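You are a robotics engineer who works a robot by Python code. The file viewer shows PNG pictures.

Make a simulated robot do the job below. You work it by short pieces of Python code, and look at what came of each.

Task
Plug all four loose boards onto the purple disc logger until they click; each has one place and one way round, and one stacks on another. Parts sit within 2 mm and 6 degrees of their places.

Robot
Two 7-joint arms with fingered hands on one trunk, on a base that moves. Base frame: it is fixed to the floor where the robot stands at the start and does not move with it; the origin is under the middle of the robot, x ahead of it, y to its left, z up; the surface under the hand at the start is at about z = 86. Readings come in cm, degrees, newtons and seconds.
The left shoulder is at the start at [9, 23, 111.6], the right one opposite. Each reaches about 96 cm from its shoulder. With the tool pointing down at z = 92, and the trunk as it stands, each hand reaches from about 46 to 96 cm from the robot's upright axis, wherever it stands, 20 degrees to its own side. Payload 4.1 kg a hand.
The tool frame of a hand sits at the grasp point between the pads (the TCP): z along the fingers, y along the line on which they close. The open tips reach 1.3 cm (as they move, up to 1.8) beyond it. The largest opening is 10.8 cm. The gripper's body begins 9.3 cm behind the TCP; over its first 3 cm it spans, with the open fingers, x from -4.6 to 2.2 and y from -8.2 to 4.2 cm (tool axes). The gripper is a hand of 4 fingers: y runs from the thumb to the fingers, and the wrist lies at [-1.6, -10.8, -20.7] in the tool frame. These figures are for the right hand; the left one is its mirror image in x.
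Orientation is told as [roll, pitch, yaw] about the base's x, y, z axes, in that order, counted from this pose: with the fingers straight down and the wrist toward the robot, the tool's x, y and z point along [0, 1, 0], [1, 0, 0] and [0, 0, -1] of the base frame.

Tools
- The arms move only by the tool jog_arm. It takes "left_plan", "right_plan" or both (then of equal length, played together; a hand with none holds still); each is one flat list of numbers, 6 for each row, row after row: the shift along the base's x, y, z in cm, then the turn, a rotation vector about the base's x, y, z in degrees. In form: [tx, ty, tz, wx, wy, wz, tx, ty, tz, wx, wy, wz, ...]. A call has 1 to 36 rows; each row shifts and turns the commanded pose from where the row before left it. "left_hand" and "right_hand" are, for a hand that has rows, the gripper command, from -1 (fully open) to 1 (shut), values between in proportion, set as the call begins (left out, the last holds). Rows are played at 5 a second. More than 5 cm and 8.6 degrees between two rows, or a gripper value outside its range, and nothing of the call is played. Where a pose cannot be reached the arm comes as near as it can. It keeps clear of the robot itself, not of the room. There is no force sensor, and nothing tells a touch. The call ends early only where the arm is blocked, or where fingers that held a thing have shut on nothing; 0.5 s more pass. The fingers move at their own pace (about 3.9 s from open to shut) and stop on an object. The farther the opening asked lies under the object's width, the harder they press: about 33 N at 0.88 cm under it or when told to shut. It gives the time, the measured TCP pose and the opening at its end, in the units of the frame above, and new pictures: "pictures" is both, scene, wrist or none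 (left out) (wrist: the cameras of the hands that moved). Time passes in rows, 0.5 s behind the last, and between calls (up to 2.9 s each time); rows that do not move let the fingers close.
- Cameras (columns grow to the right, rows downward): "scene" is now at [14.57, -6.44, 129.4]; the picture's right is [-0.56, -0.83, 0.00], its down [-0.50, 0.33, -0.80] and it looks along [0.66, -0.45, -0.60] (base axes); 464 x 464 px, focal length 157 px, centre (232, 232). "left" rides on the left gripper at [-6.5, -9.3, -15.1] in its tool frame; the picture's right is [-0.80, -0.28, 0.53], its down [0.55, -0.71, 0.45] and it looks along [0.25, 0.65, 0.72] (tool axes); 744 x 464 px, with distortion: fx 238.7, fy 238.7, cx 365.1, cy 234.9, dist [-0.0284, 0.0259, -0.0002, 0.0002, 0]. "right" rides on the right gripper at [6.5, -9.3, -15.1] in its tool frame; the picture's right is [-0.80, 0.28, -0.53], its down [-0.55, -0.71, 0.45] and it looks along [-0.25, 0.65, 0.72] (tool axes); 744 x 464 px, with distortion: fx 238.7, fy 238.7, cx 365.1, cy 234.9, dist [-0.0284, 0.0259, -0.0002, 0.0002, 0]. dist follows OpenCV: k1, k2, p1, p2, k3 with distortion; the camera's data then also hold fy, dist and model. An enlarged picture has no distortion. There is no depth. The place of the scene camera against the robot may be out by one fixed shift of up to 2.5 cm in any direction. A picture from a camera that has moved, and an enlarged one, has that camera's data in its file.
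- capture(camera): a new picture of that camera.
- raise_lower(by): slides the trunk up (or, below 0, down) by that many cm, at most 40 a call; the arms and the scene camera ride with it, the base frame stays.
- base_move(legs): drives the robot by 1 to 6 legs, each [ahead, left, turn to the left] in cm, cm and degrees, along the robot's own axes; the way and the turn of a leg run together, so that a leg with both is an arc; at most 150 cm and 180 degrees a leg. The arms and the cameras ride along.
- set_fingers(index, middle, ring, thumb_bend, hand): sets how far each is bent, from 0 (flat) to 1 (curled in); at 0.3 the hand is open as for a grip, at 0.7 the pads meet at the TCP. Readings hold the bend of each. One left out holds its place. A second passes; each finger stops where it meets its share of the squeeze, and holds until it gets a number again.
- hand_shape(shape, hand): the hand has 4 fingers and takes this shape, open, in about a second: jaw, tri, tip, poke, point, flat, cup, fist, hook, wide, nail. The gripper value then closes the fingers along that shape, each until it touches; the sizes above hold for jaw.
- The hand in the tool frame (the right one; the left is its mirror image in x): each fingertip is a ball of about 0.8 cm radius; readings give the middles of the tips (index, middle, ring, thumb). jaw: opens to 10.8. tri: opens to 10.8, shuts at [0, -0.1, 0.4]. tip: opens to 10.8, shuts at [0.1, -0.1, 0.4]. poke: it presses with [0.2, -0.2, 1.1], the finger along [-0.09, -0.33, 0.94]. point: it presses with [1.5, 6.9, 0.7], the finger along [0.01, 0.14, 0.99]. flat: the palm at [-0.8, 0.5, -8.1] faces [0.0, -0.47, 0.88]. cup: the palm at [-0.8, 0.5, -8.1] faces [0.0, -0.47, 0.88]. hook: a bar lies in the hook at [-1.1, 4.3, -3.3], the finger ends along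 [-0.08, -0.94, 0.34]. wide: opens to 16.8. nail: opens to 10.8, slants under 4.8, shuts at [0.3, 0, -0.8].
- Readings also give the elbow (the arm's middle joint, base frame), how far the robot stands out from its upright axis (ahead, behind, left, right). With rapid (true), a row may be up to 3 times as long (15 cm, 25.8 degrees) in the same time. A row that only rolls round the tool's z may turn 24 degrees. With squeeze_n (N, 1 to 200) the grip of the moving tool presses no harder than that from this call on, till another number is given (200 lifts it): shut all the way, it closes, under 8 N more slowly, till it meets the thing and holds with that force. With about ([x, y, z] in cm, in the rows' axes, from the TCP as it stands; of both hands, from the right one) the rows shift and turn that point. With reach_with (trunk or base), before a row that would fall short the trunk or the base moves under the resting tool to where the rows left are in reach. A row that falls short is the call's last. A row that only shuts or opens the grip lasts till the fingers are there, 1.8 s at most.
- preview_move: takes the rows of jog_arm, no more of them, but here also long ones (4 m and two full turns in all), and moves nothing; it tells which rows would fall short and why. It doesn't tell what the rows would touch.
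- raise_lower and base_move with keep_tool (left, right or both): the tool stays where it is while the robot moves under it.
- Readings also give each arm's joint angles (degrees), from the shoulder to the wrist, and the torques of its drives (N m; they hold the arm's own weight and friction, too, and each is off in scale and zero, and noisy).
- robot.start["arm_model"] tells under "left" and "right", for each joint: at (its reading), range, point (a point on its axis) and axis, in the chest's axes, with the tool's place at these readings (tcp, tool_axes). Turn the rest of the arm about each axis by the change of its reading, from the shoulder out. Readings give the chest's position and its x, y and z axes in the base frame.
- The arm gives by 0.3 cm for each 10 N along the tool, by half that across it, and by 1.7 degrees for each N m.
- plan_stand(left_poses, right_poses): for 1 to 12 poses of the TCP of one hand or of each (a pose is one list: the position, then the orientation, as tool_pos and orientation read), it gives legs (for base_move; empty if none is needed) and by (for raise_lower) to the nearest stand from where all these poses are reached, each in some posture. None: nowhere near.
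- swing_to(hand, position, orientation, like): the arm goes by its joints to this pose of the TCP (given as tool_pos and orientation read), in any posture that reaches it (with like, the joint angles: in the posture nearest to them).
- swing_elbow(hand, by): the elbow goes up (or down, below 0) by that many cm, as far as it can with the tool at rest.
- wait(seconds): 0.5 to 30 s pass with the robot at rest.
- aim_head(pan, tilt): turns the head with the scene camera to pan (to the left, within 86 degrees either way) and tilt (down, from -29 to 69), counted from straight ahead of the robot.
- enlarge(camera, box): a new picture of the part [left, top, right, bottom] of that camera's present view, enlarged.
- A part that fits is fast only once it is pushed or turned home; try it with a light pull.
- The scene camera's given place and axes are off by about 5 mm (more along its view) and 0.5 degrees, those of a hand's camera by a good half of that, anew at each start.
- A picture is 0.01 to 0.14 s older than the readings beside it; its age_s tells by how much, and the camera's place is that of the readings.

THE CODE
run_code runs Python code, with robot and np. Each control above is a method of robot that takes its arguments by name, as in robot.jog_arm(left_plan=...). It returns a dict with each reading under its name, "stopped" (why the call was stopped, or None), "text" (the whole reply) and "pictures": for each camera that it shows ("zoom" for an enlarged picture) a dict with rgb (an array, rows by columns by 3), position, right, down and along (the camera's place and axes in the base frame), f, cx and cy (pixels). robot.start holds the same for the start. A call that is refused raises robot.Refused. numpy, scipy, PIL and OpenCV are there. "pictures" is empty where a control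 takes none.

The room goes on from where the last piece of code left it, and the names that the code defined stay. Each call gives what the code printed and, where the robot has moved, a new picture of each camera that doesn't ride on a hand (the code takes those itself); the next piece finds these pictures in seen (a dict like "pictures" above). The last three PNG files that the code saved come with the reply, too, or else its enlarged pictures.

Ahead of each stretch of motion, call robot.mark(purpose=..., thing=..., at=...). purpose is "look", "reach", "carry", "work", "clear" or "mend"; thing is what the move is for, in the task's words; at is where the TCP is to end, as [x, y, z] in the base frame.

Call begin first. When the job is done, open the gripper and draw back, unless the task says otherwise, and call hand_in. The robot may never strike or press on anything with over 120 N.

Request:
begin()

```text
The code runs in /workdir/runs/start0.
t: 0.0
left_tool_pos: [67.02, -7.8, 117.79]
left_orientation: [0.1, 0.0, 0.0]
left_width: 10.78
left_shape: jaw
left_bend: [0.3, 0.3, 0.3, 0.3]
left_fingertips: [[-0.91, 6.12, 0.37], [0.93, 6.14, 0.33], [2.82, 6.2, 0.06], [0.79, -6.03, 0.21]]
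left_joint angles: [114.2, 29.8, -66.3, 61.6, -102.5, 91.1, -124.4]
left_joint torques: [15.97, 14.45, 4.99, -3.3, -0.51, -1.03, -0.24]
left_elbow: [43.22, 23.21, 129.32]
right_tool_pos: [42.65, -50.16, 115.66]
right_orientation: [0.1, 0.1, 0.0]
right_width: 10.77
right_shape: jaw
right_bend: [0.3, 0.3, 0.3, 0.3]
right_fingertips: [[0.91, 6.13, 0.4], [-0.94, 6.23, 0.42], [-2.83, 6.2, 0.02], [-0.71, -6.11, 0.24]]
right_joint angles: [-0.6, 92.6, 49.5, 122.1, 98.1, -98.8, 34.3]
right_joint torques: [6.53, 18.43, 6.75, -1.36, -1.16, 0.74, -0.15]
right_elbow: [9.24, -62.24, 112.73]
trunk travel left (down, up): [-59.3, 34.7]
robot x, y, heading: [-0.16, -0.38, -0.1]
stands out: [75.2, 28.9, 31.2, 69.5]
chest position: [0.41, -0.16, 108.56]
chest axes: [[1.0, 0.0, -0.0034], [0.0, 1.0, 0.0023], [0.0034, -0.0023, 1.0]]
head pan, tilt: [-33.9, 36.6]
at 0 s; pictures: scene
```

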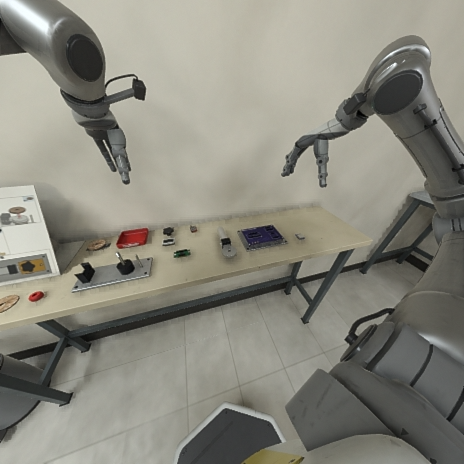

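```python
print(robot.start.keys())
print(robot.start['text'])
p=robot.start['pictures']['scene']
print({k:v for k,v in p.items() if k!='rgb'})
r=robot.enlarge(camera='scene',box=[150,200,310,290])
r=robot.enlarge(camera='scene',box=[230,205,310,265])
r=robot.enlarge(camera='scene',box=[150,210,230,270])
print(r['text'])
```

```text
dict_keys(['stopped', 'text', 't', 'left_tool_pos', 'left_orientation', 'left_width', 'left_shape', 'left_bend', 'left_fingertips', 'left_joint angles', 'left_joint torques', 'left_elbow', 'right_tool_pos', 'right_orientation', 'right_width', 'right_shape', 'right_bend', 'right_fingertips', 'right_joint angles', 'right_joint torques', 'right_elbow', 'trunk travel left (down, up)', 'robot x, y, heading', 'stands out', 'chest position', 'chest axes', 'head pan, tilt', 'pictures', 'arm_model'])
t: 0.0
left_tool_pos: [67.02, -7.8, 117.79]
left_orientation: [0.1, 0.0, 0.0]
left_width: 10.78
left_shape: jaw
left_bend: [0.3, 0.3, 0.3, 0.3]
left_fingertips: [[-0.91, 6.12, 0.37], [0.93, 6.14, 0.33], [2.82, 6.2, 0.06], [0.79, -6.03, 0.21]]
left_joint angles: [114.2, 29.8, -66.3, 61.6, -102.5, 91.1, -124.4]
left_joint torques: [15.97, 14.45, 4.99, -3.3, -0.51, -1.03, -0.24]
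left_elbow: [43.22, 23.21, 129.32]
right_tool_pos: [42.65, -50.16, 115.66]
right_orientation: [0.1, 0.1, 0.0]
right_width: 10.77
right_shape: jaw
right_bend: [0.3, 0.3, 0.3, 0.3]
right_fingertips: [[0.91, 6.13, 0.4], [-0.94, 6.23, 0.42], [-2.83, 6.2, 0.02], [-0.71, -6.11, 0.24]]
right_joint angles: [-0.6, 92.6, 49.5, 122.1, 98.1, -98.8, 34.3]
right_joint torques: [6.53, 18.43, 6.75, -1.36, -1.16, 0.74, -0.15]
right_elbow: [9.24, -62.24, 112.73]
trunk travel left (down, up): [-59.3, 34.7]
robot x, y, heading: [-0.16, -0.38, -0.1]
stands out: [75.2, 28.9, 31.2, 69.5]
chest position: [0.41, -0.16, 108.56]
chest axes: [[1.0, 0.0, -0.0034], [0.0, 1.0, 0.0023], [0.0034, -0.0023, 1.0]]
head pan, tilt: [-33.9, 36.6]
{'position': array([ 14.57,  -6.44, 129.4 ]), 'right': array([-0.5578, -0.83  ,  0.    ]), 'down': array([-0.4973,  0.3342, -0.8006]), 'along': array([ 0.6645, -0.4466, -0.5991]), 'f': 157.0, 'cx': 232.0, 'cy': 232.0, 'age_s': 0.038}
5.80 times; it has an f, cx and cy of its own
at 0 s; pictures: 002_zoom.png, 003_zoom.png, 004_zoom.png
```

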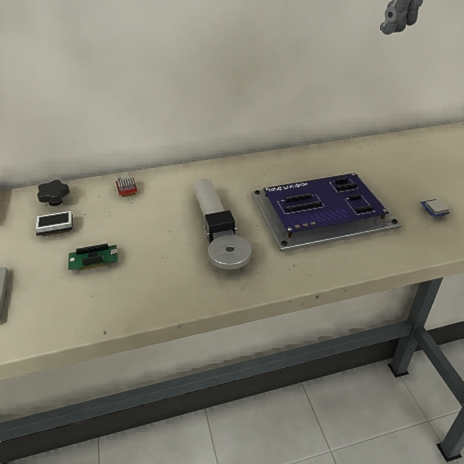

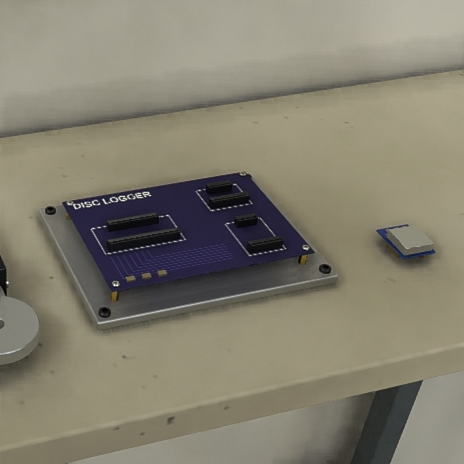

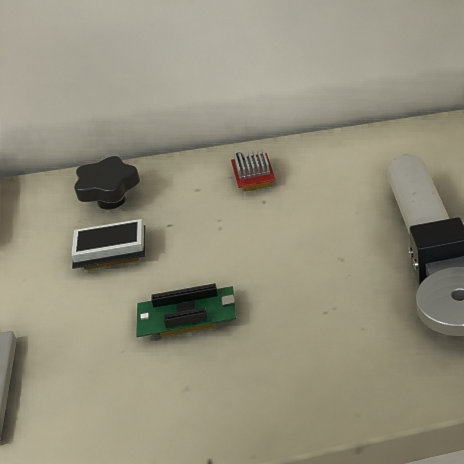

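```python
from PIL import Image
import cv2
def save(p,name,s=1):
    im=Image.fromarray(p['rgb'] if isinstance(p,dict) else p)
    if s!=1: im=im.resize((int(im.width*s),int(im.height*s)),Image.LANCZOS)
    im.save(name)
def meta(p): return {k:v for k,v in p.items() if k!='rgb'}
L=robot.capture(camera='left')['pictures']['left']
R=robot.capture(camera='right')['pictures']['right']
save(L,'L.png',1.5);save(R,'R.png',1.5)
print(meta(L),meta(R))
print(robot.start['arm_model'])
```

```text
{'position': array([ 57.71, -14.07, 132.88]), 'right': array([-0.2837, -0.7968, -0.5336]), 'down': array([-0.707 ,  0.5497, -0.4448]), 'along': array([ 0.6478,  0.2511, -0.7192]), 'f': 238.7, 'cx': 365.1, 'cy': 234.9, 'fy': 238.7, 'dist': array([-0.0284,  0.0259, -0.0002,  0.0002,  0.    ]), 'model': 'radial', 'age_s': 0.042} {'position': array([ 33.33, -43.77, 130.75]), 'right': array([ 0.2835, -0.7977,  0.5322]), 'down': array([-0.7063, -0.5491, -0.4468]), 'along': array([ 0.6486, -0.2493, -0.7191]), 'f': 238.7, 'cx': 365.1, 'cy': 234.9, 'fy': 238.7, 'dist': array([-0.0284,  0.0259, -0.0002,  0.0002,  0.    ]), 'model': 'radial', 'age_s': 0.043}
{'left': {'at': [114.22, 29.82, -66.29, 61.61, -102.51, 91.12, -124.38], 'range': [[-66.0, 170.0], [-23.0, 147.0], [-147.0, 147.0], [2.0, 144.0], [-164.0, 164.0], [-115.0, 115.0], [-172.0, 172.0]], 'point': [[6.63, 16.81, 0.02], [8.6, 23.27, 2.94], [18.81, 24.32, 8.1], [42.67, 23.67, 20.69], [49.73, 16.7, 25.5], [55.28, -5.48, 30.35], [58.61, -5.5, 25.98]], 'axis': [[0.001, -0.956, -0.2934], [-0.4132, -0.2675, 0.8705], [-0.8884, -0.0916, -0.4498], [0.4588, -0.1408, -0.8773], [-0.4374, 0.8237, -0.3609], [0.6557, 0.5668, 0.4989], [-0.6068, 0.0023, 0.7949]], 'slides': [False, False, False, False, False, False, False], 'tcp': [66.23, -7.17, 9.72], 'tool_axes':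 [[-0.0006, 1.0, -0.0034], [1.0, 0.0006, 0.0062], [0.0062, -0.0034, -1.0]]}, 'right': {'at': [-0.58, 92.59, 49.49, 122.08, 98.1, -98.83, 34.32], 'range': [[-66.0, 170.0], [-23.0, 147.0], [-147.0, 147.0], [2.0, 144.0], [-164.0, 164.0], [-115.0, 115.0], [-172.0, 172.0]], 'point': [[6.63, -16.32, 0.09], [6.61, -23.68, 0.11], [6.58, -35.15, 0.65], [8.57, -61.82, 4.31], [15.53, -58.52, 12.19], [30.93, -51.34, 28.25], [34.27, -51.35, 23.87]], 'axis': [[-0.001, -0.9547, 0.2977], [-1.0, 0.003, 0.0062], [-0.0027, -0.9989, 0.0474], [-0.7562, 0.0331, 0.6535], [0.5559, 0.5594, 0.6149], [0.4483, -0.8247, 0.3449], [0.6064, -0.0029, -0.7952]], 'slides': [False, False, False, False, False, False, False], 'tcp': [41.87, -49.79, 7.61], 'tool_axes': [[0.0001, 1.0, -0.0036], [1.0, -0.0001, 0.0057], [0.0057, -0.0036, -1.0]]}}
at 0 s; pictures: L.png, R.png
```

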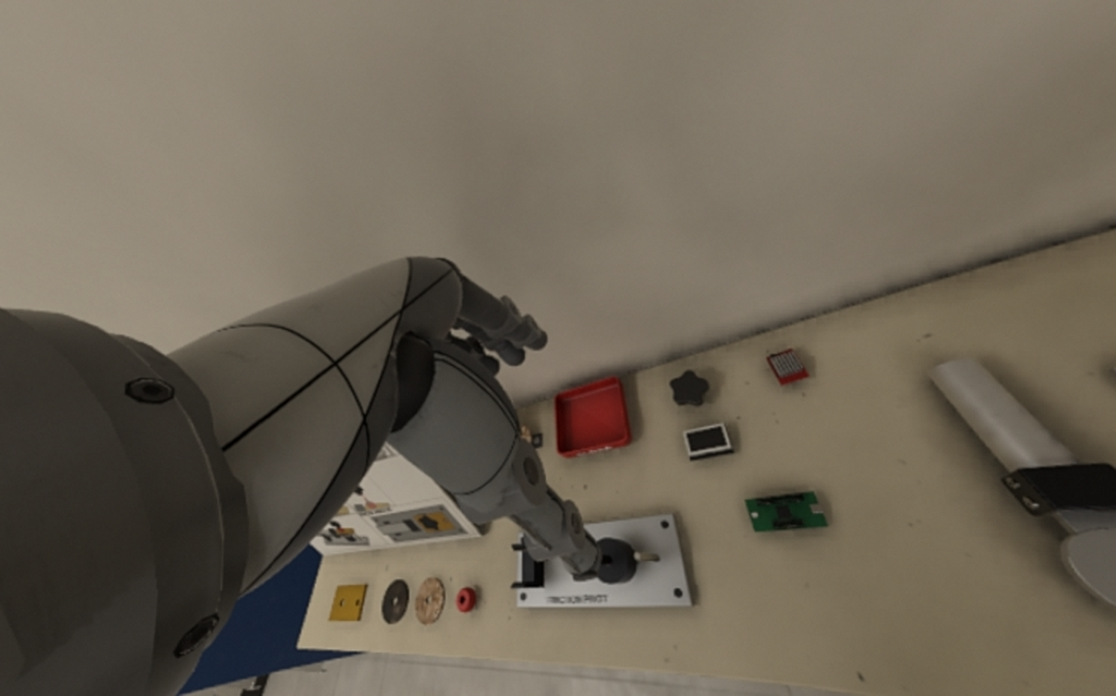

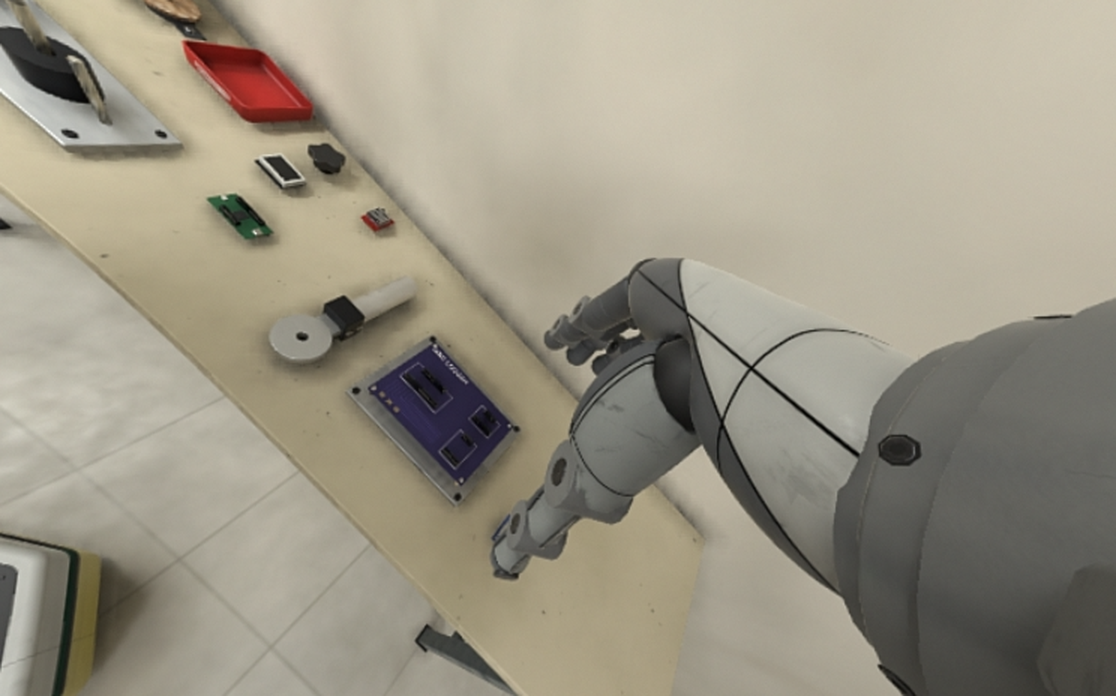

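```python
from scipy.spatial.transform import Rotation as Rot
def ray(p,u,v):
    x=(u-p['cx'])/p['f']; y=(v-p['cy'])/p.get('fy',p['f'])
    if 'dist' in p and p['dist'] is not None:
        K=np.eye(3)
        q=cv2.undistortPoints(np.array([[[x,y]]],float),K,np.array(p['dist'],float))[0,0]; x,y=q
    d=np.array(p['along'])+x*np.array(p['right'])+y*np.array(p['down'])
    return np.array(p['position'],float),d/np.linalg.norm(d)
def onz(p,u,v,z):
    o,d=ray(p,u,v); return o+d*(z-o[2])/d[2]
def proj(p,X):
    X=np.asarray(X,float); D=X-np.array(p['position'])
    z=D@np.array(p['along']); x=D@np.array(p['right'])/z; y=D@np.array(p['down'])/z
    if 'dist' in p and p['dist'] is not None:
        k1,k2,p1,p2,k3=p['dist']; r2=x*x+y*y; a=1+k1*r2+k2*r2**2+k3*r2**3
        x,y=x*a+2*p1*x*y+p2*(r2+2*x*x), y*a+p1*(r2+2*y*y)+2*p2*x*y
    return np.stack([p['cx']+p['f']*x,p['cy']+p.get('fy',p['f'])*y],-1)
def tri(obs):
    A=np.zeros((3,3));b=np.zeros(3);rs=[]
    for p,u,v in obs:
        o,d=ray(p,u,v);M=np.eye(3)-np.outer(d,d);A+=M;b+=M@o;rs.append((o,M))
    X=np.linalg.solve(A,b)
    return X,[float(np.linalg.norm(M@(X-o))) for o,M in rs]
def zoom(cam,box): return robot.enlarge(camera=cam,box=[int(b) for b in box])['pictures']['zoom']
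def cap(cam): return robot.capture(camera=cam)['pictures'][cam]
np.set_printoptions(precision=3,suppress=True)
zR=zoom('right',[225,215,355,345]); print(meta(zR),zR['rgb'].shape)
zL=zoom('left',[440,220,580,360]); print(meta(zL),zL['rgb'].shape)
zR2=zoom('right',[130,70,270,190])
save(zR,'a.png',2);save(zL,'b.png',2);save(zR2,'c.png',2)
S=robot.start['pictures']['scene']
for n,u,v in [('green',182,253),('disp',169,242),('red',194,229),('blue',300,237),('logger',262,236),('edge1',150,294),('edge2',372,240),('back',320,207),('back',150,228)]:
    print(n,onz(S,u,v,86))
```

```text
{'position': array([ 33.33, -43.77, 130.75]), 'right': array([ 0.283, -0.798,  0.532]), 'down': array([-0.706, -0.549, -0.447]), 'along': array([ 0.649, -0.249, -0.719]), 'f': 841.2, 'cx': 638.6, 'cy': 70.3, 'age_s': 0.043} (462, 744, 3)
{'position': array([ 57.71, -14.07, 132.88]), 'right': array([-0.284, -0.797, -0.534]), 'down': array([-0.707,  0.55 , -0.445]), 'along': array([ 0.648,  0.251, -0.719]), 'f': 781.6, 'cx': -104.7, 'cy': 48.8, 'age_s': 0.042} (462, 744, 3)
green [ 62.237 -14.894  86.   ]
disp [ 71.76  -12.599  86.   ]
red [ 74.712 -25.181  86.   ]
blue [ 42.855 -61.712  86.   ]
logger [ 52.768 -48.242  86.   ]
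edge1 [50.582 -0.803 86.   ]
edge2 [ 24.185 -85.773  86.   ]
back [ 54.236 -95.247  86.   ]
back [87.203 -8.061 86.   ]
at 0 s; pictures: a.png, b.png, c.png
```

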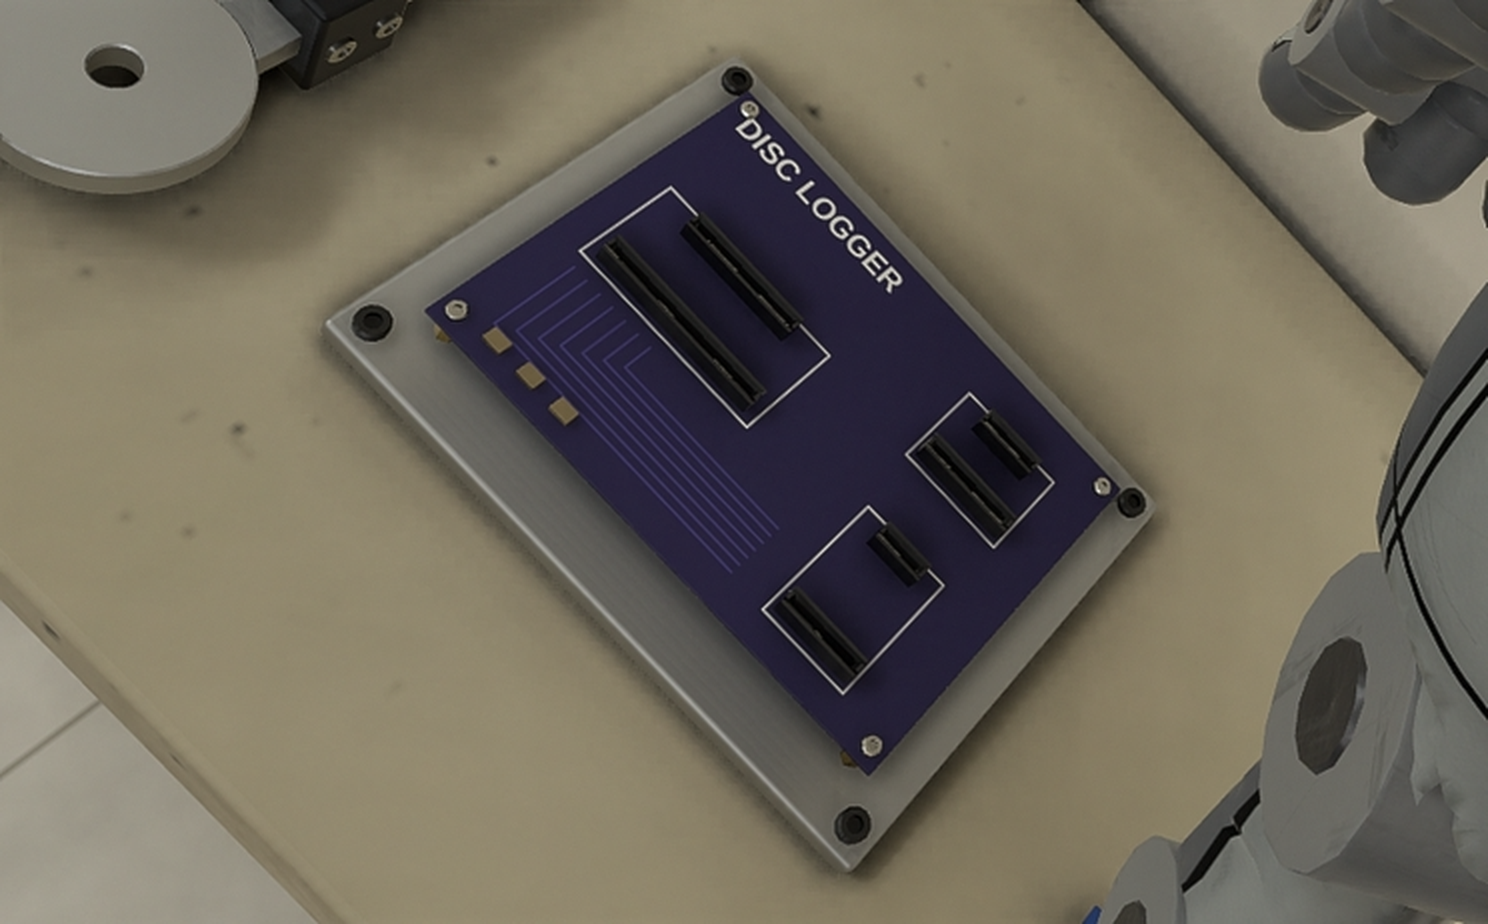

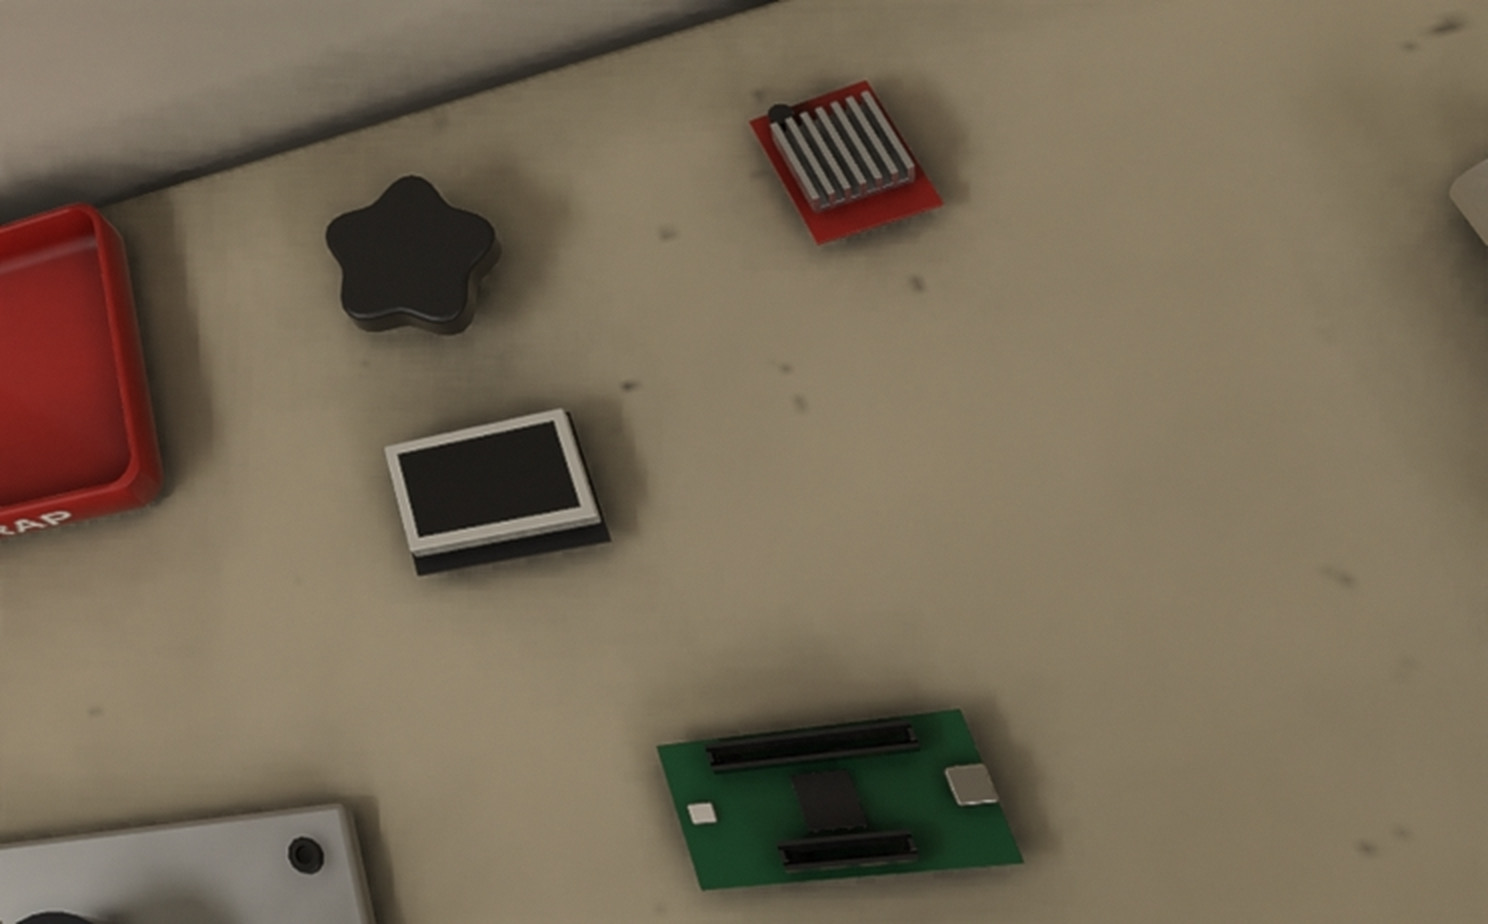

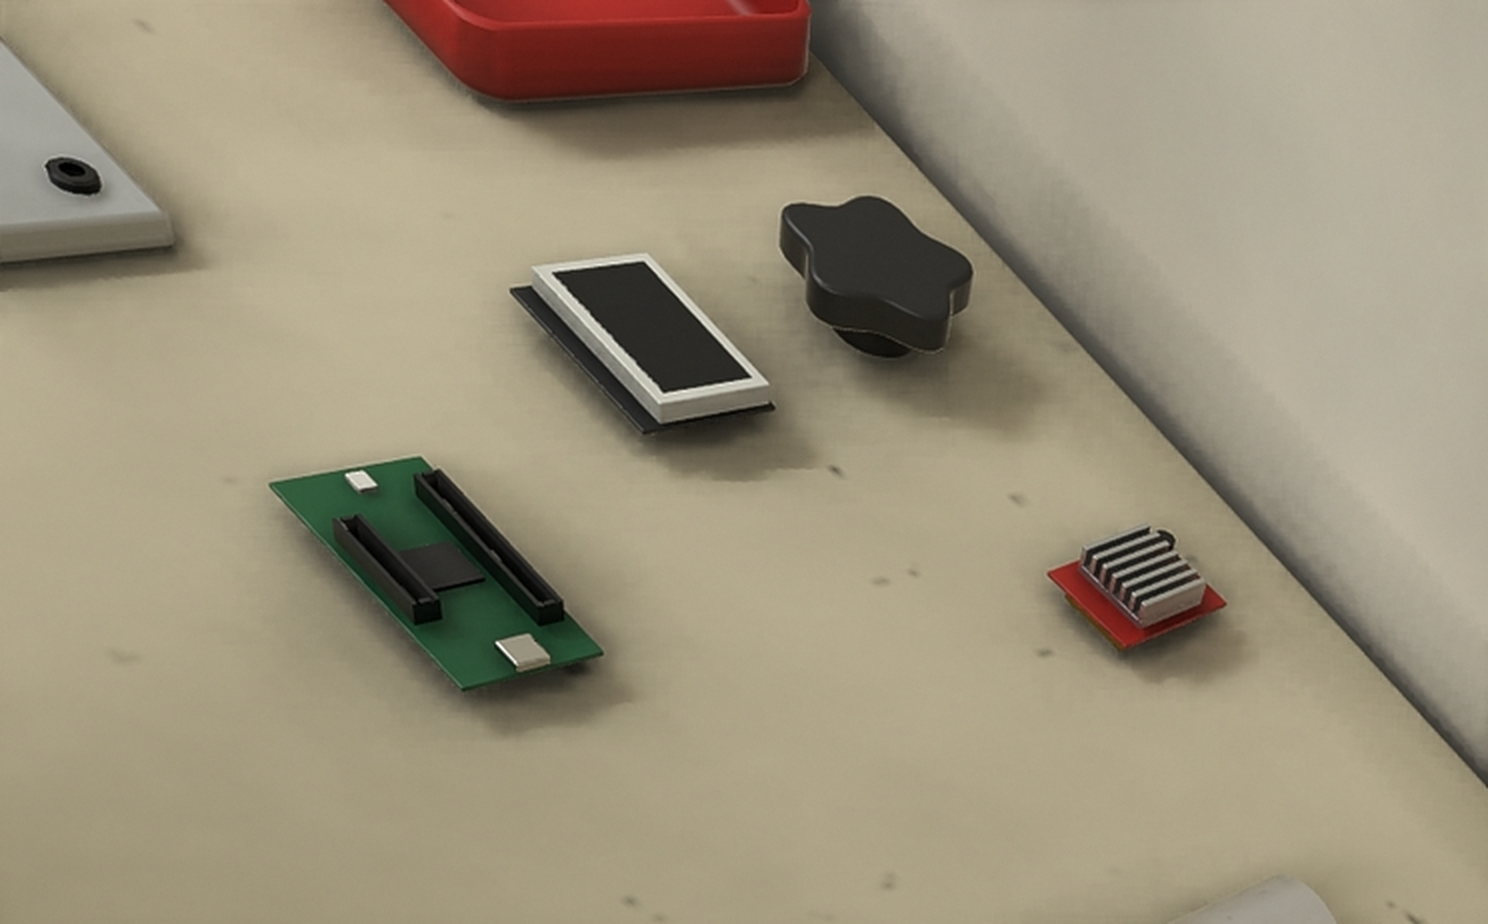

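```python
def zat(cam,X,k=6,p=None):
    if p is None: p=cap(cam)
    H,W=p['rgb'].shape[:2]
    u,v=proj(p,X); w=W/k/2;h=H/k/2
    l=min(max(0,u-w),W-2*w); t=min(max(0,v-h),H-2*h)
    return zoom(cam,[round(l),round(t),round(l+2*w),round(t+2*h)])
def crop(p,X,half,s):
    u,v=proj(p,X)
    im=Image.fromarray(p['rgb']).crop((int(u-half),int(v-half),int(u-half)+2*half,int(v-half)+2*half)).resize((2*half*s,2*half*s),Image.BICUBIC)
    return np.array(im)
P0={'green':[62.2,-14.9,86.5],'disp':[71.7,-12.6,86.5],'red':[74.7,-25.2,86.5],'blue':[42.8,-61.7,86.5]}
S0={n:zat('scene',X) for n,X in P0.items()}
ims=[crop(S0[n],P0[n],65,5) for n in P0]
save(np.vstack([np.hstack(ims[:2]),np.hstack(ims[2:])]),'a.png')
```

```text
at 0 s; pictures: a.png
```

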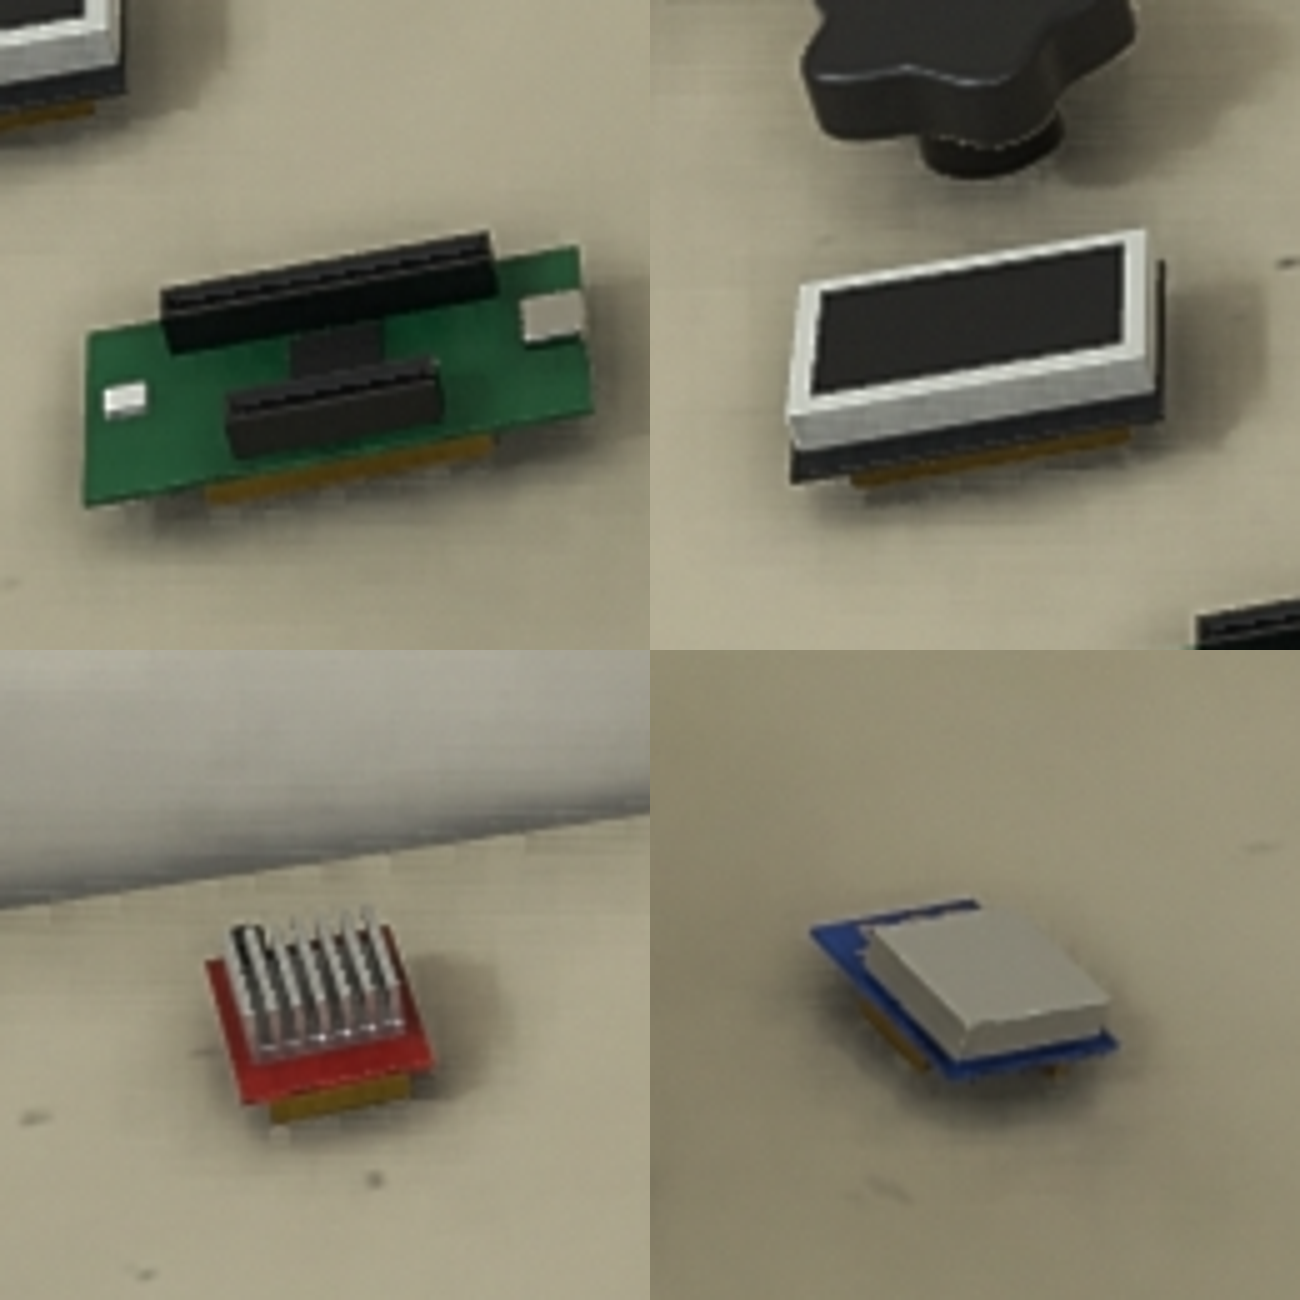

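```python
from PIL import ImageDraw
L0={n:zat('left',P0[n],p=L) for n in ['green','disp','red']}
R0={n:zat('right',P0[n],p=R) for n in ['green','disp','red','blue']}
R0['log']=zat('right',[52,-47,88],p=R)
S0['log']=zat('scene',[52,-47,88])
def grid(p,c,half,s,step=10,pts=None,lines=None,gain=1.0,gamma=1.0):
    if len(c)==3: c=proj(p,c)
    hx,hy=(half,half) if np.isscalar(half) else half
    l=int(c[0]-hx);t=int(c[1]-hy)
    a=p['rgb']
    if gain!=1 or gamma!=1: a=np.clip(255*(a/255.)**gamma*gain,0,255).astype(np.uint8)
    im=Image.fromarray(a).crop((l,t,l+2*hx,t+2*hy)).resize((int(2*hx*s),int(2*hy*s)),Image.BICUBIC)
    d=ImageDraw.Draw(im)
    f=lambda q:((q[0]-l+OFF)*s,(q[1]-t+OFF)*s)
    for x in range((l//step+1)*step,l+2*hx,step):
        X=f((x,0))[0]; d.line([(X,0),(X,8)],fill=(255,255,0)); d.text((X+2,8),str(x),fill=(255,255,0))
    for y in range((t//step+1)*step,t+2*hy,step):
        Y=f((0,y))[1]; d.line([(0,Y),(8,Y)],fill=(255,255,0)); d.text((10,Y-5),str(y),fill=(255,255,0))
    if pts is not None:
        for q in proj(p,np.array(pts)):
            X,Y=f(q); d.ellipse([X-3,Y-3,X+3,Y+3],outline=(255,0,255))
    if lines is not None:
        for A,B in lines:
            d.line([f(proj(p,A)),f(proj(p,B))],fill=(0,255,255))
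    print('crop',l,t,s)
    return np.array(im)
OFF=0.0
for n in ['green']:
    save(np.hstack([grid(L0[n],P0[n],(185,115),4,20)]),'a.png')
    save(np.hstack([grid(R0[n],P0[n],(165,115),4,20)]),'b.png')
save(R0['log'],'c.png',2)
print(meta(R0['log']),meta(L0['green']),meta(S0['green']))
```

```text
crop 188 116 4
crop 196 115 4
{'position': array([ 33.33, -43.77, 130.75]), 'right': array([ 0.283, -0.798,  0.532]), 'down': array([-0.706, -0.549, -0.447]), 'along': array([ 0.649, -0.249, -0.719]), 'f': 1418.7, 'cx': 857.2, 'cy': -18.4, 'age_s': 0.043} {'position': array([ 57.71, -14.07, 132.88]), 'right': array([-0.284, -0.797, -0.534]), 'down': array([-0.707,  0.55 , -0.445]), 'along': array([ 0.648,  0.251, -0.719]), 'f': 1415.6, 'cx': -573.8, 'cy': -435.4, 'age_s': 0.042} {'position': array([ 14.57,  -6.44, 129.4 ]), 'right': array([-0.558, -0.83 ,  0.   ]), 'down': array([-0.497,  0.334, -0.801]), 'along': array([ 0.664, -0.447, -0.599]), 'f': 933.7, 'cx': 532.4, 'cy': 113.0, 'age_s': 0.038}
at 0 s; pictures: a.png, b.png, c.png
```

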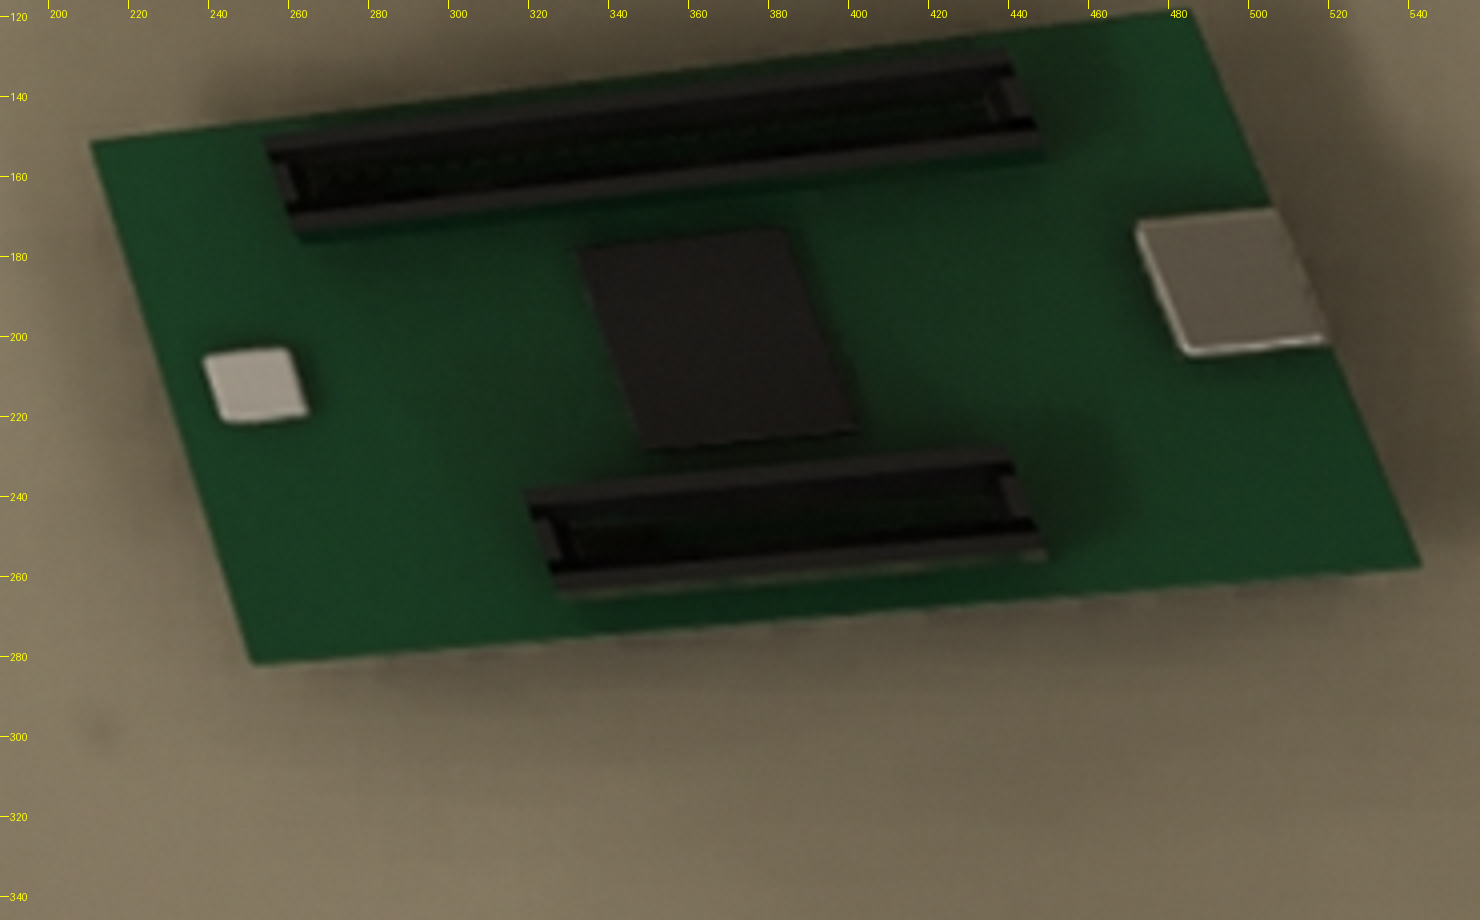

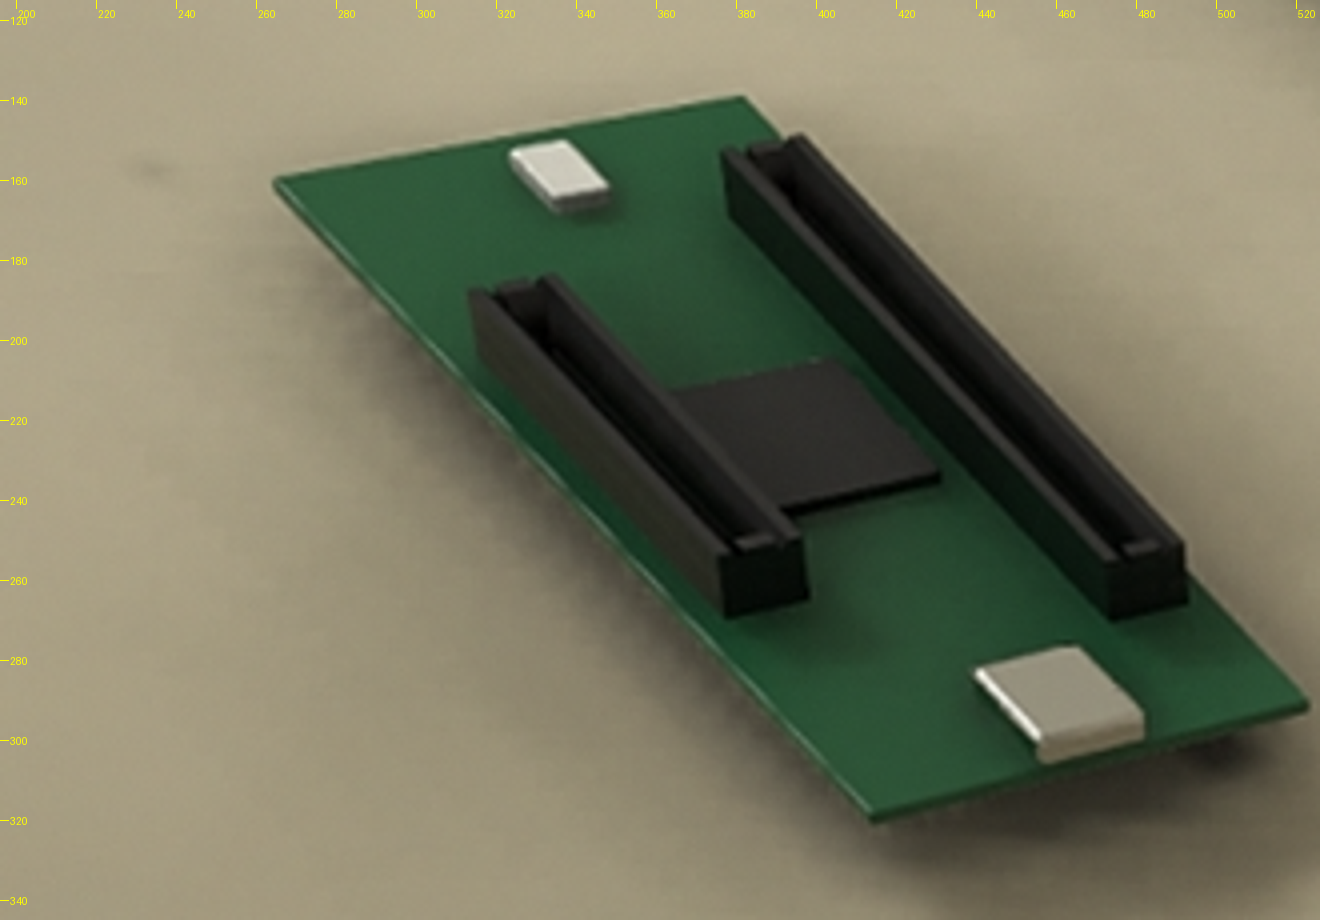

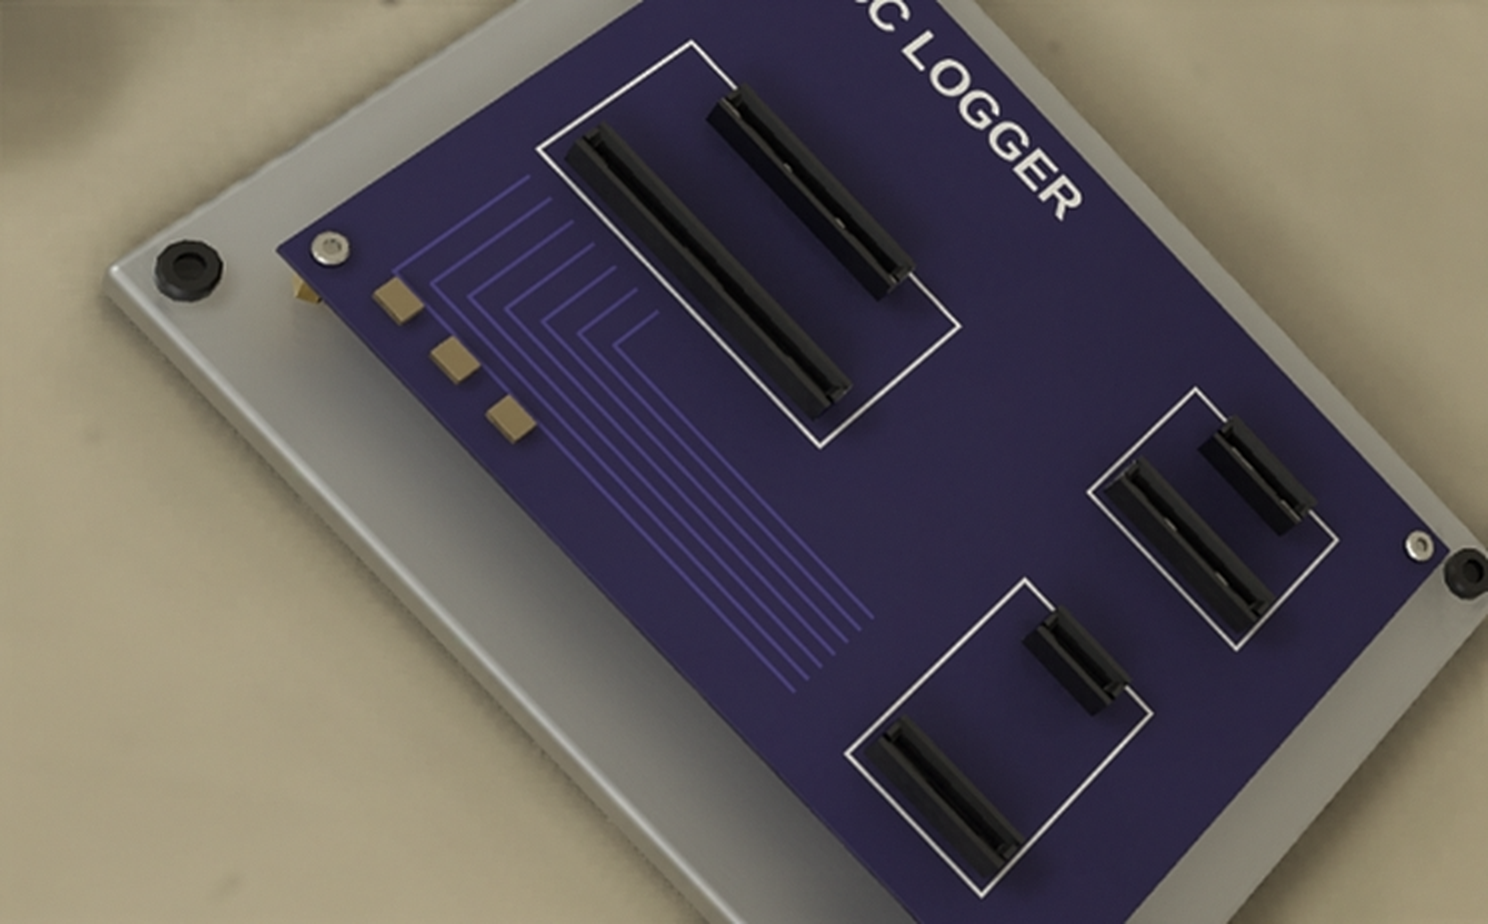

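```python
save(np.vstack([grid(S0['green'],P0['green'],(70,40),10),grid(S0['disp'],[71.7,-12.6,86],(70,40),10)]),'a.png')
save(np.hstack([grid(L0['disp'],P0['disp'],(120,100),3.5,20,gamma=.7),grid(R0['disp'],P0['disp'],(120,100),3.5,20,gamma=.7)]),'b.png')
save(np.hstack([grid(L0['red'],P0['red'],(100,100),4,20,gamma=.7),grid(R0['red'],P0['red'],(100,100),4,20,gamma=.7)]),'c.png')
```

```text
crop 163 192 10
crop 165 198 10
crop 250 130 3.5
crop 247 128 3.5
crop 276 131 4
crop 273 131 4
at 0 s; pictures: a.png, b.png, c.png
```

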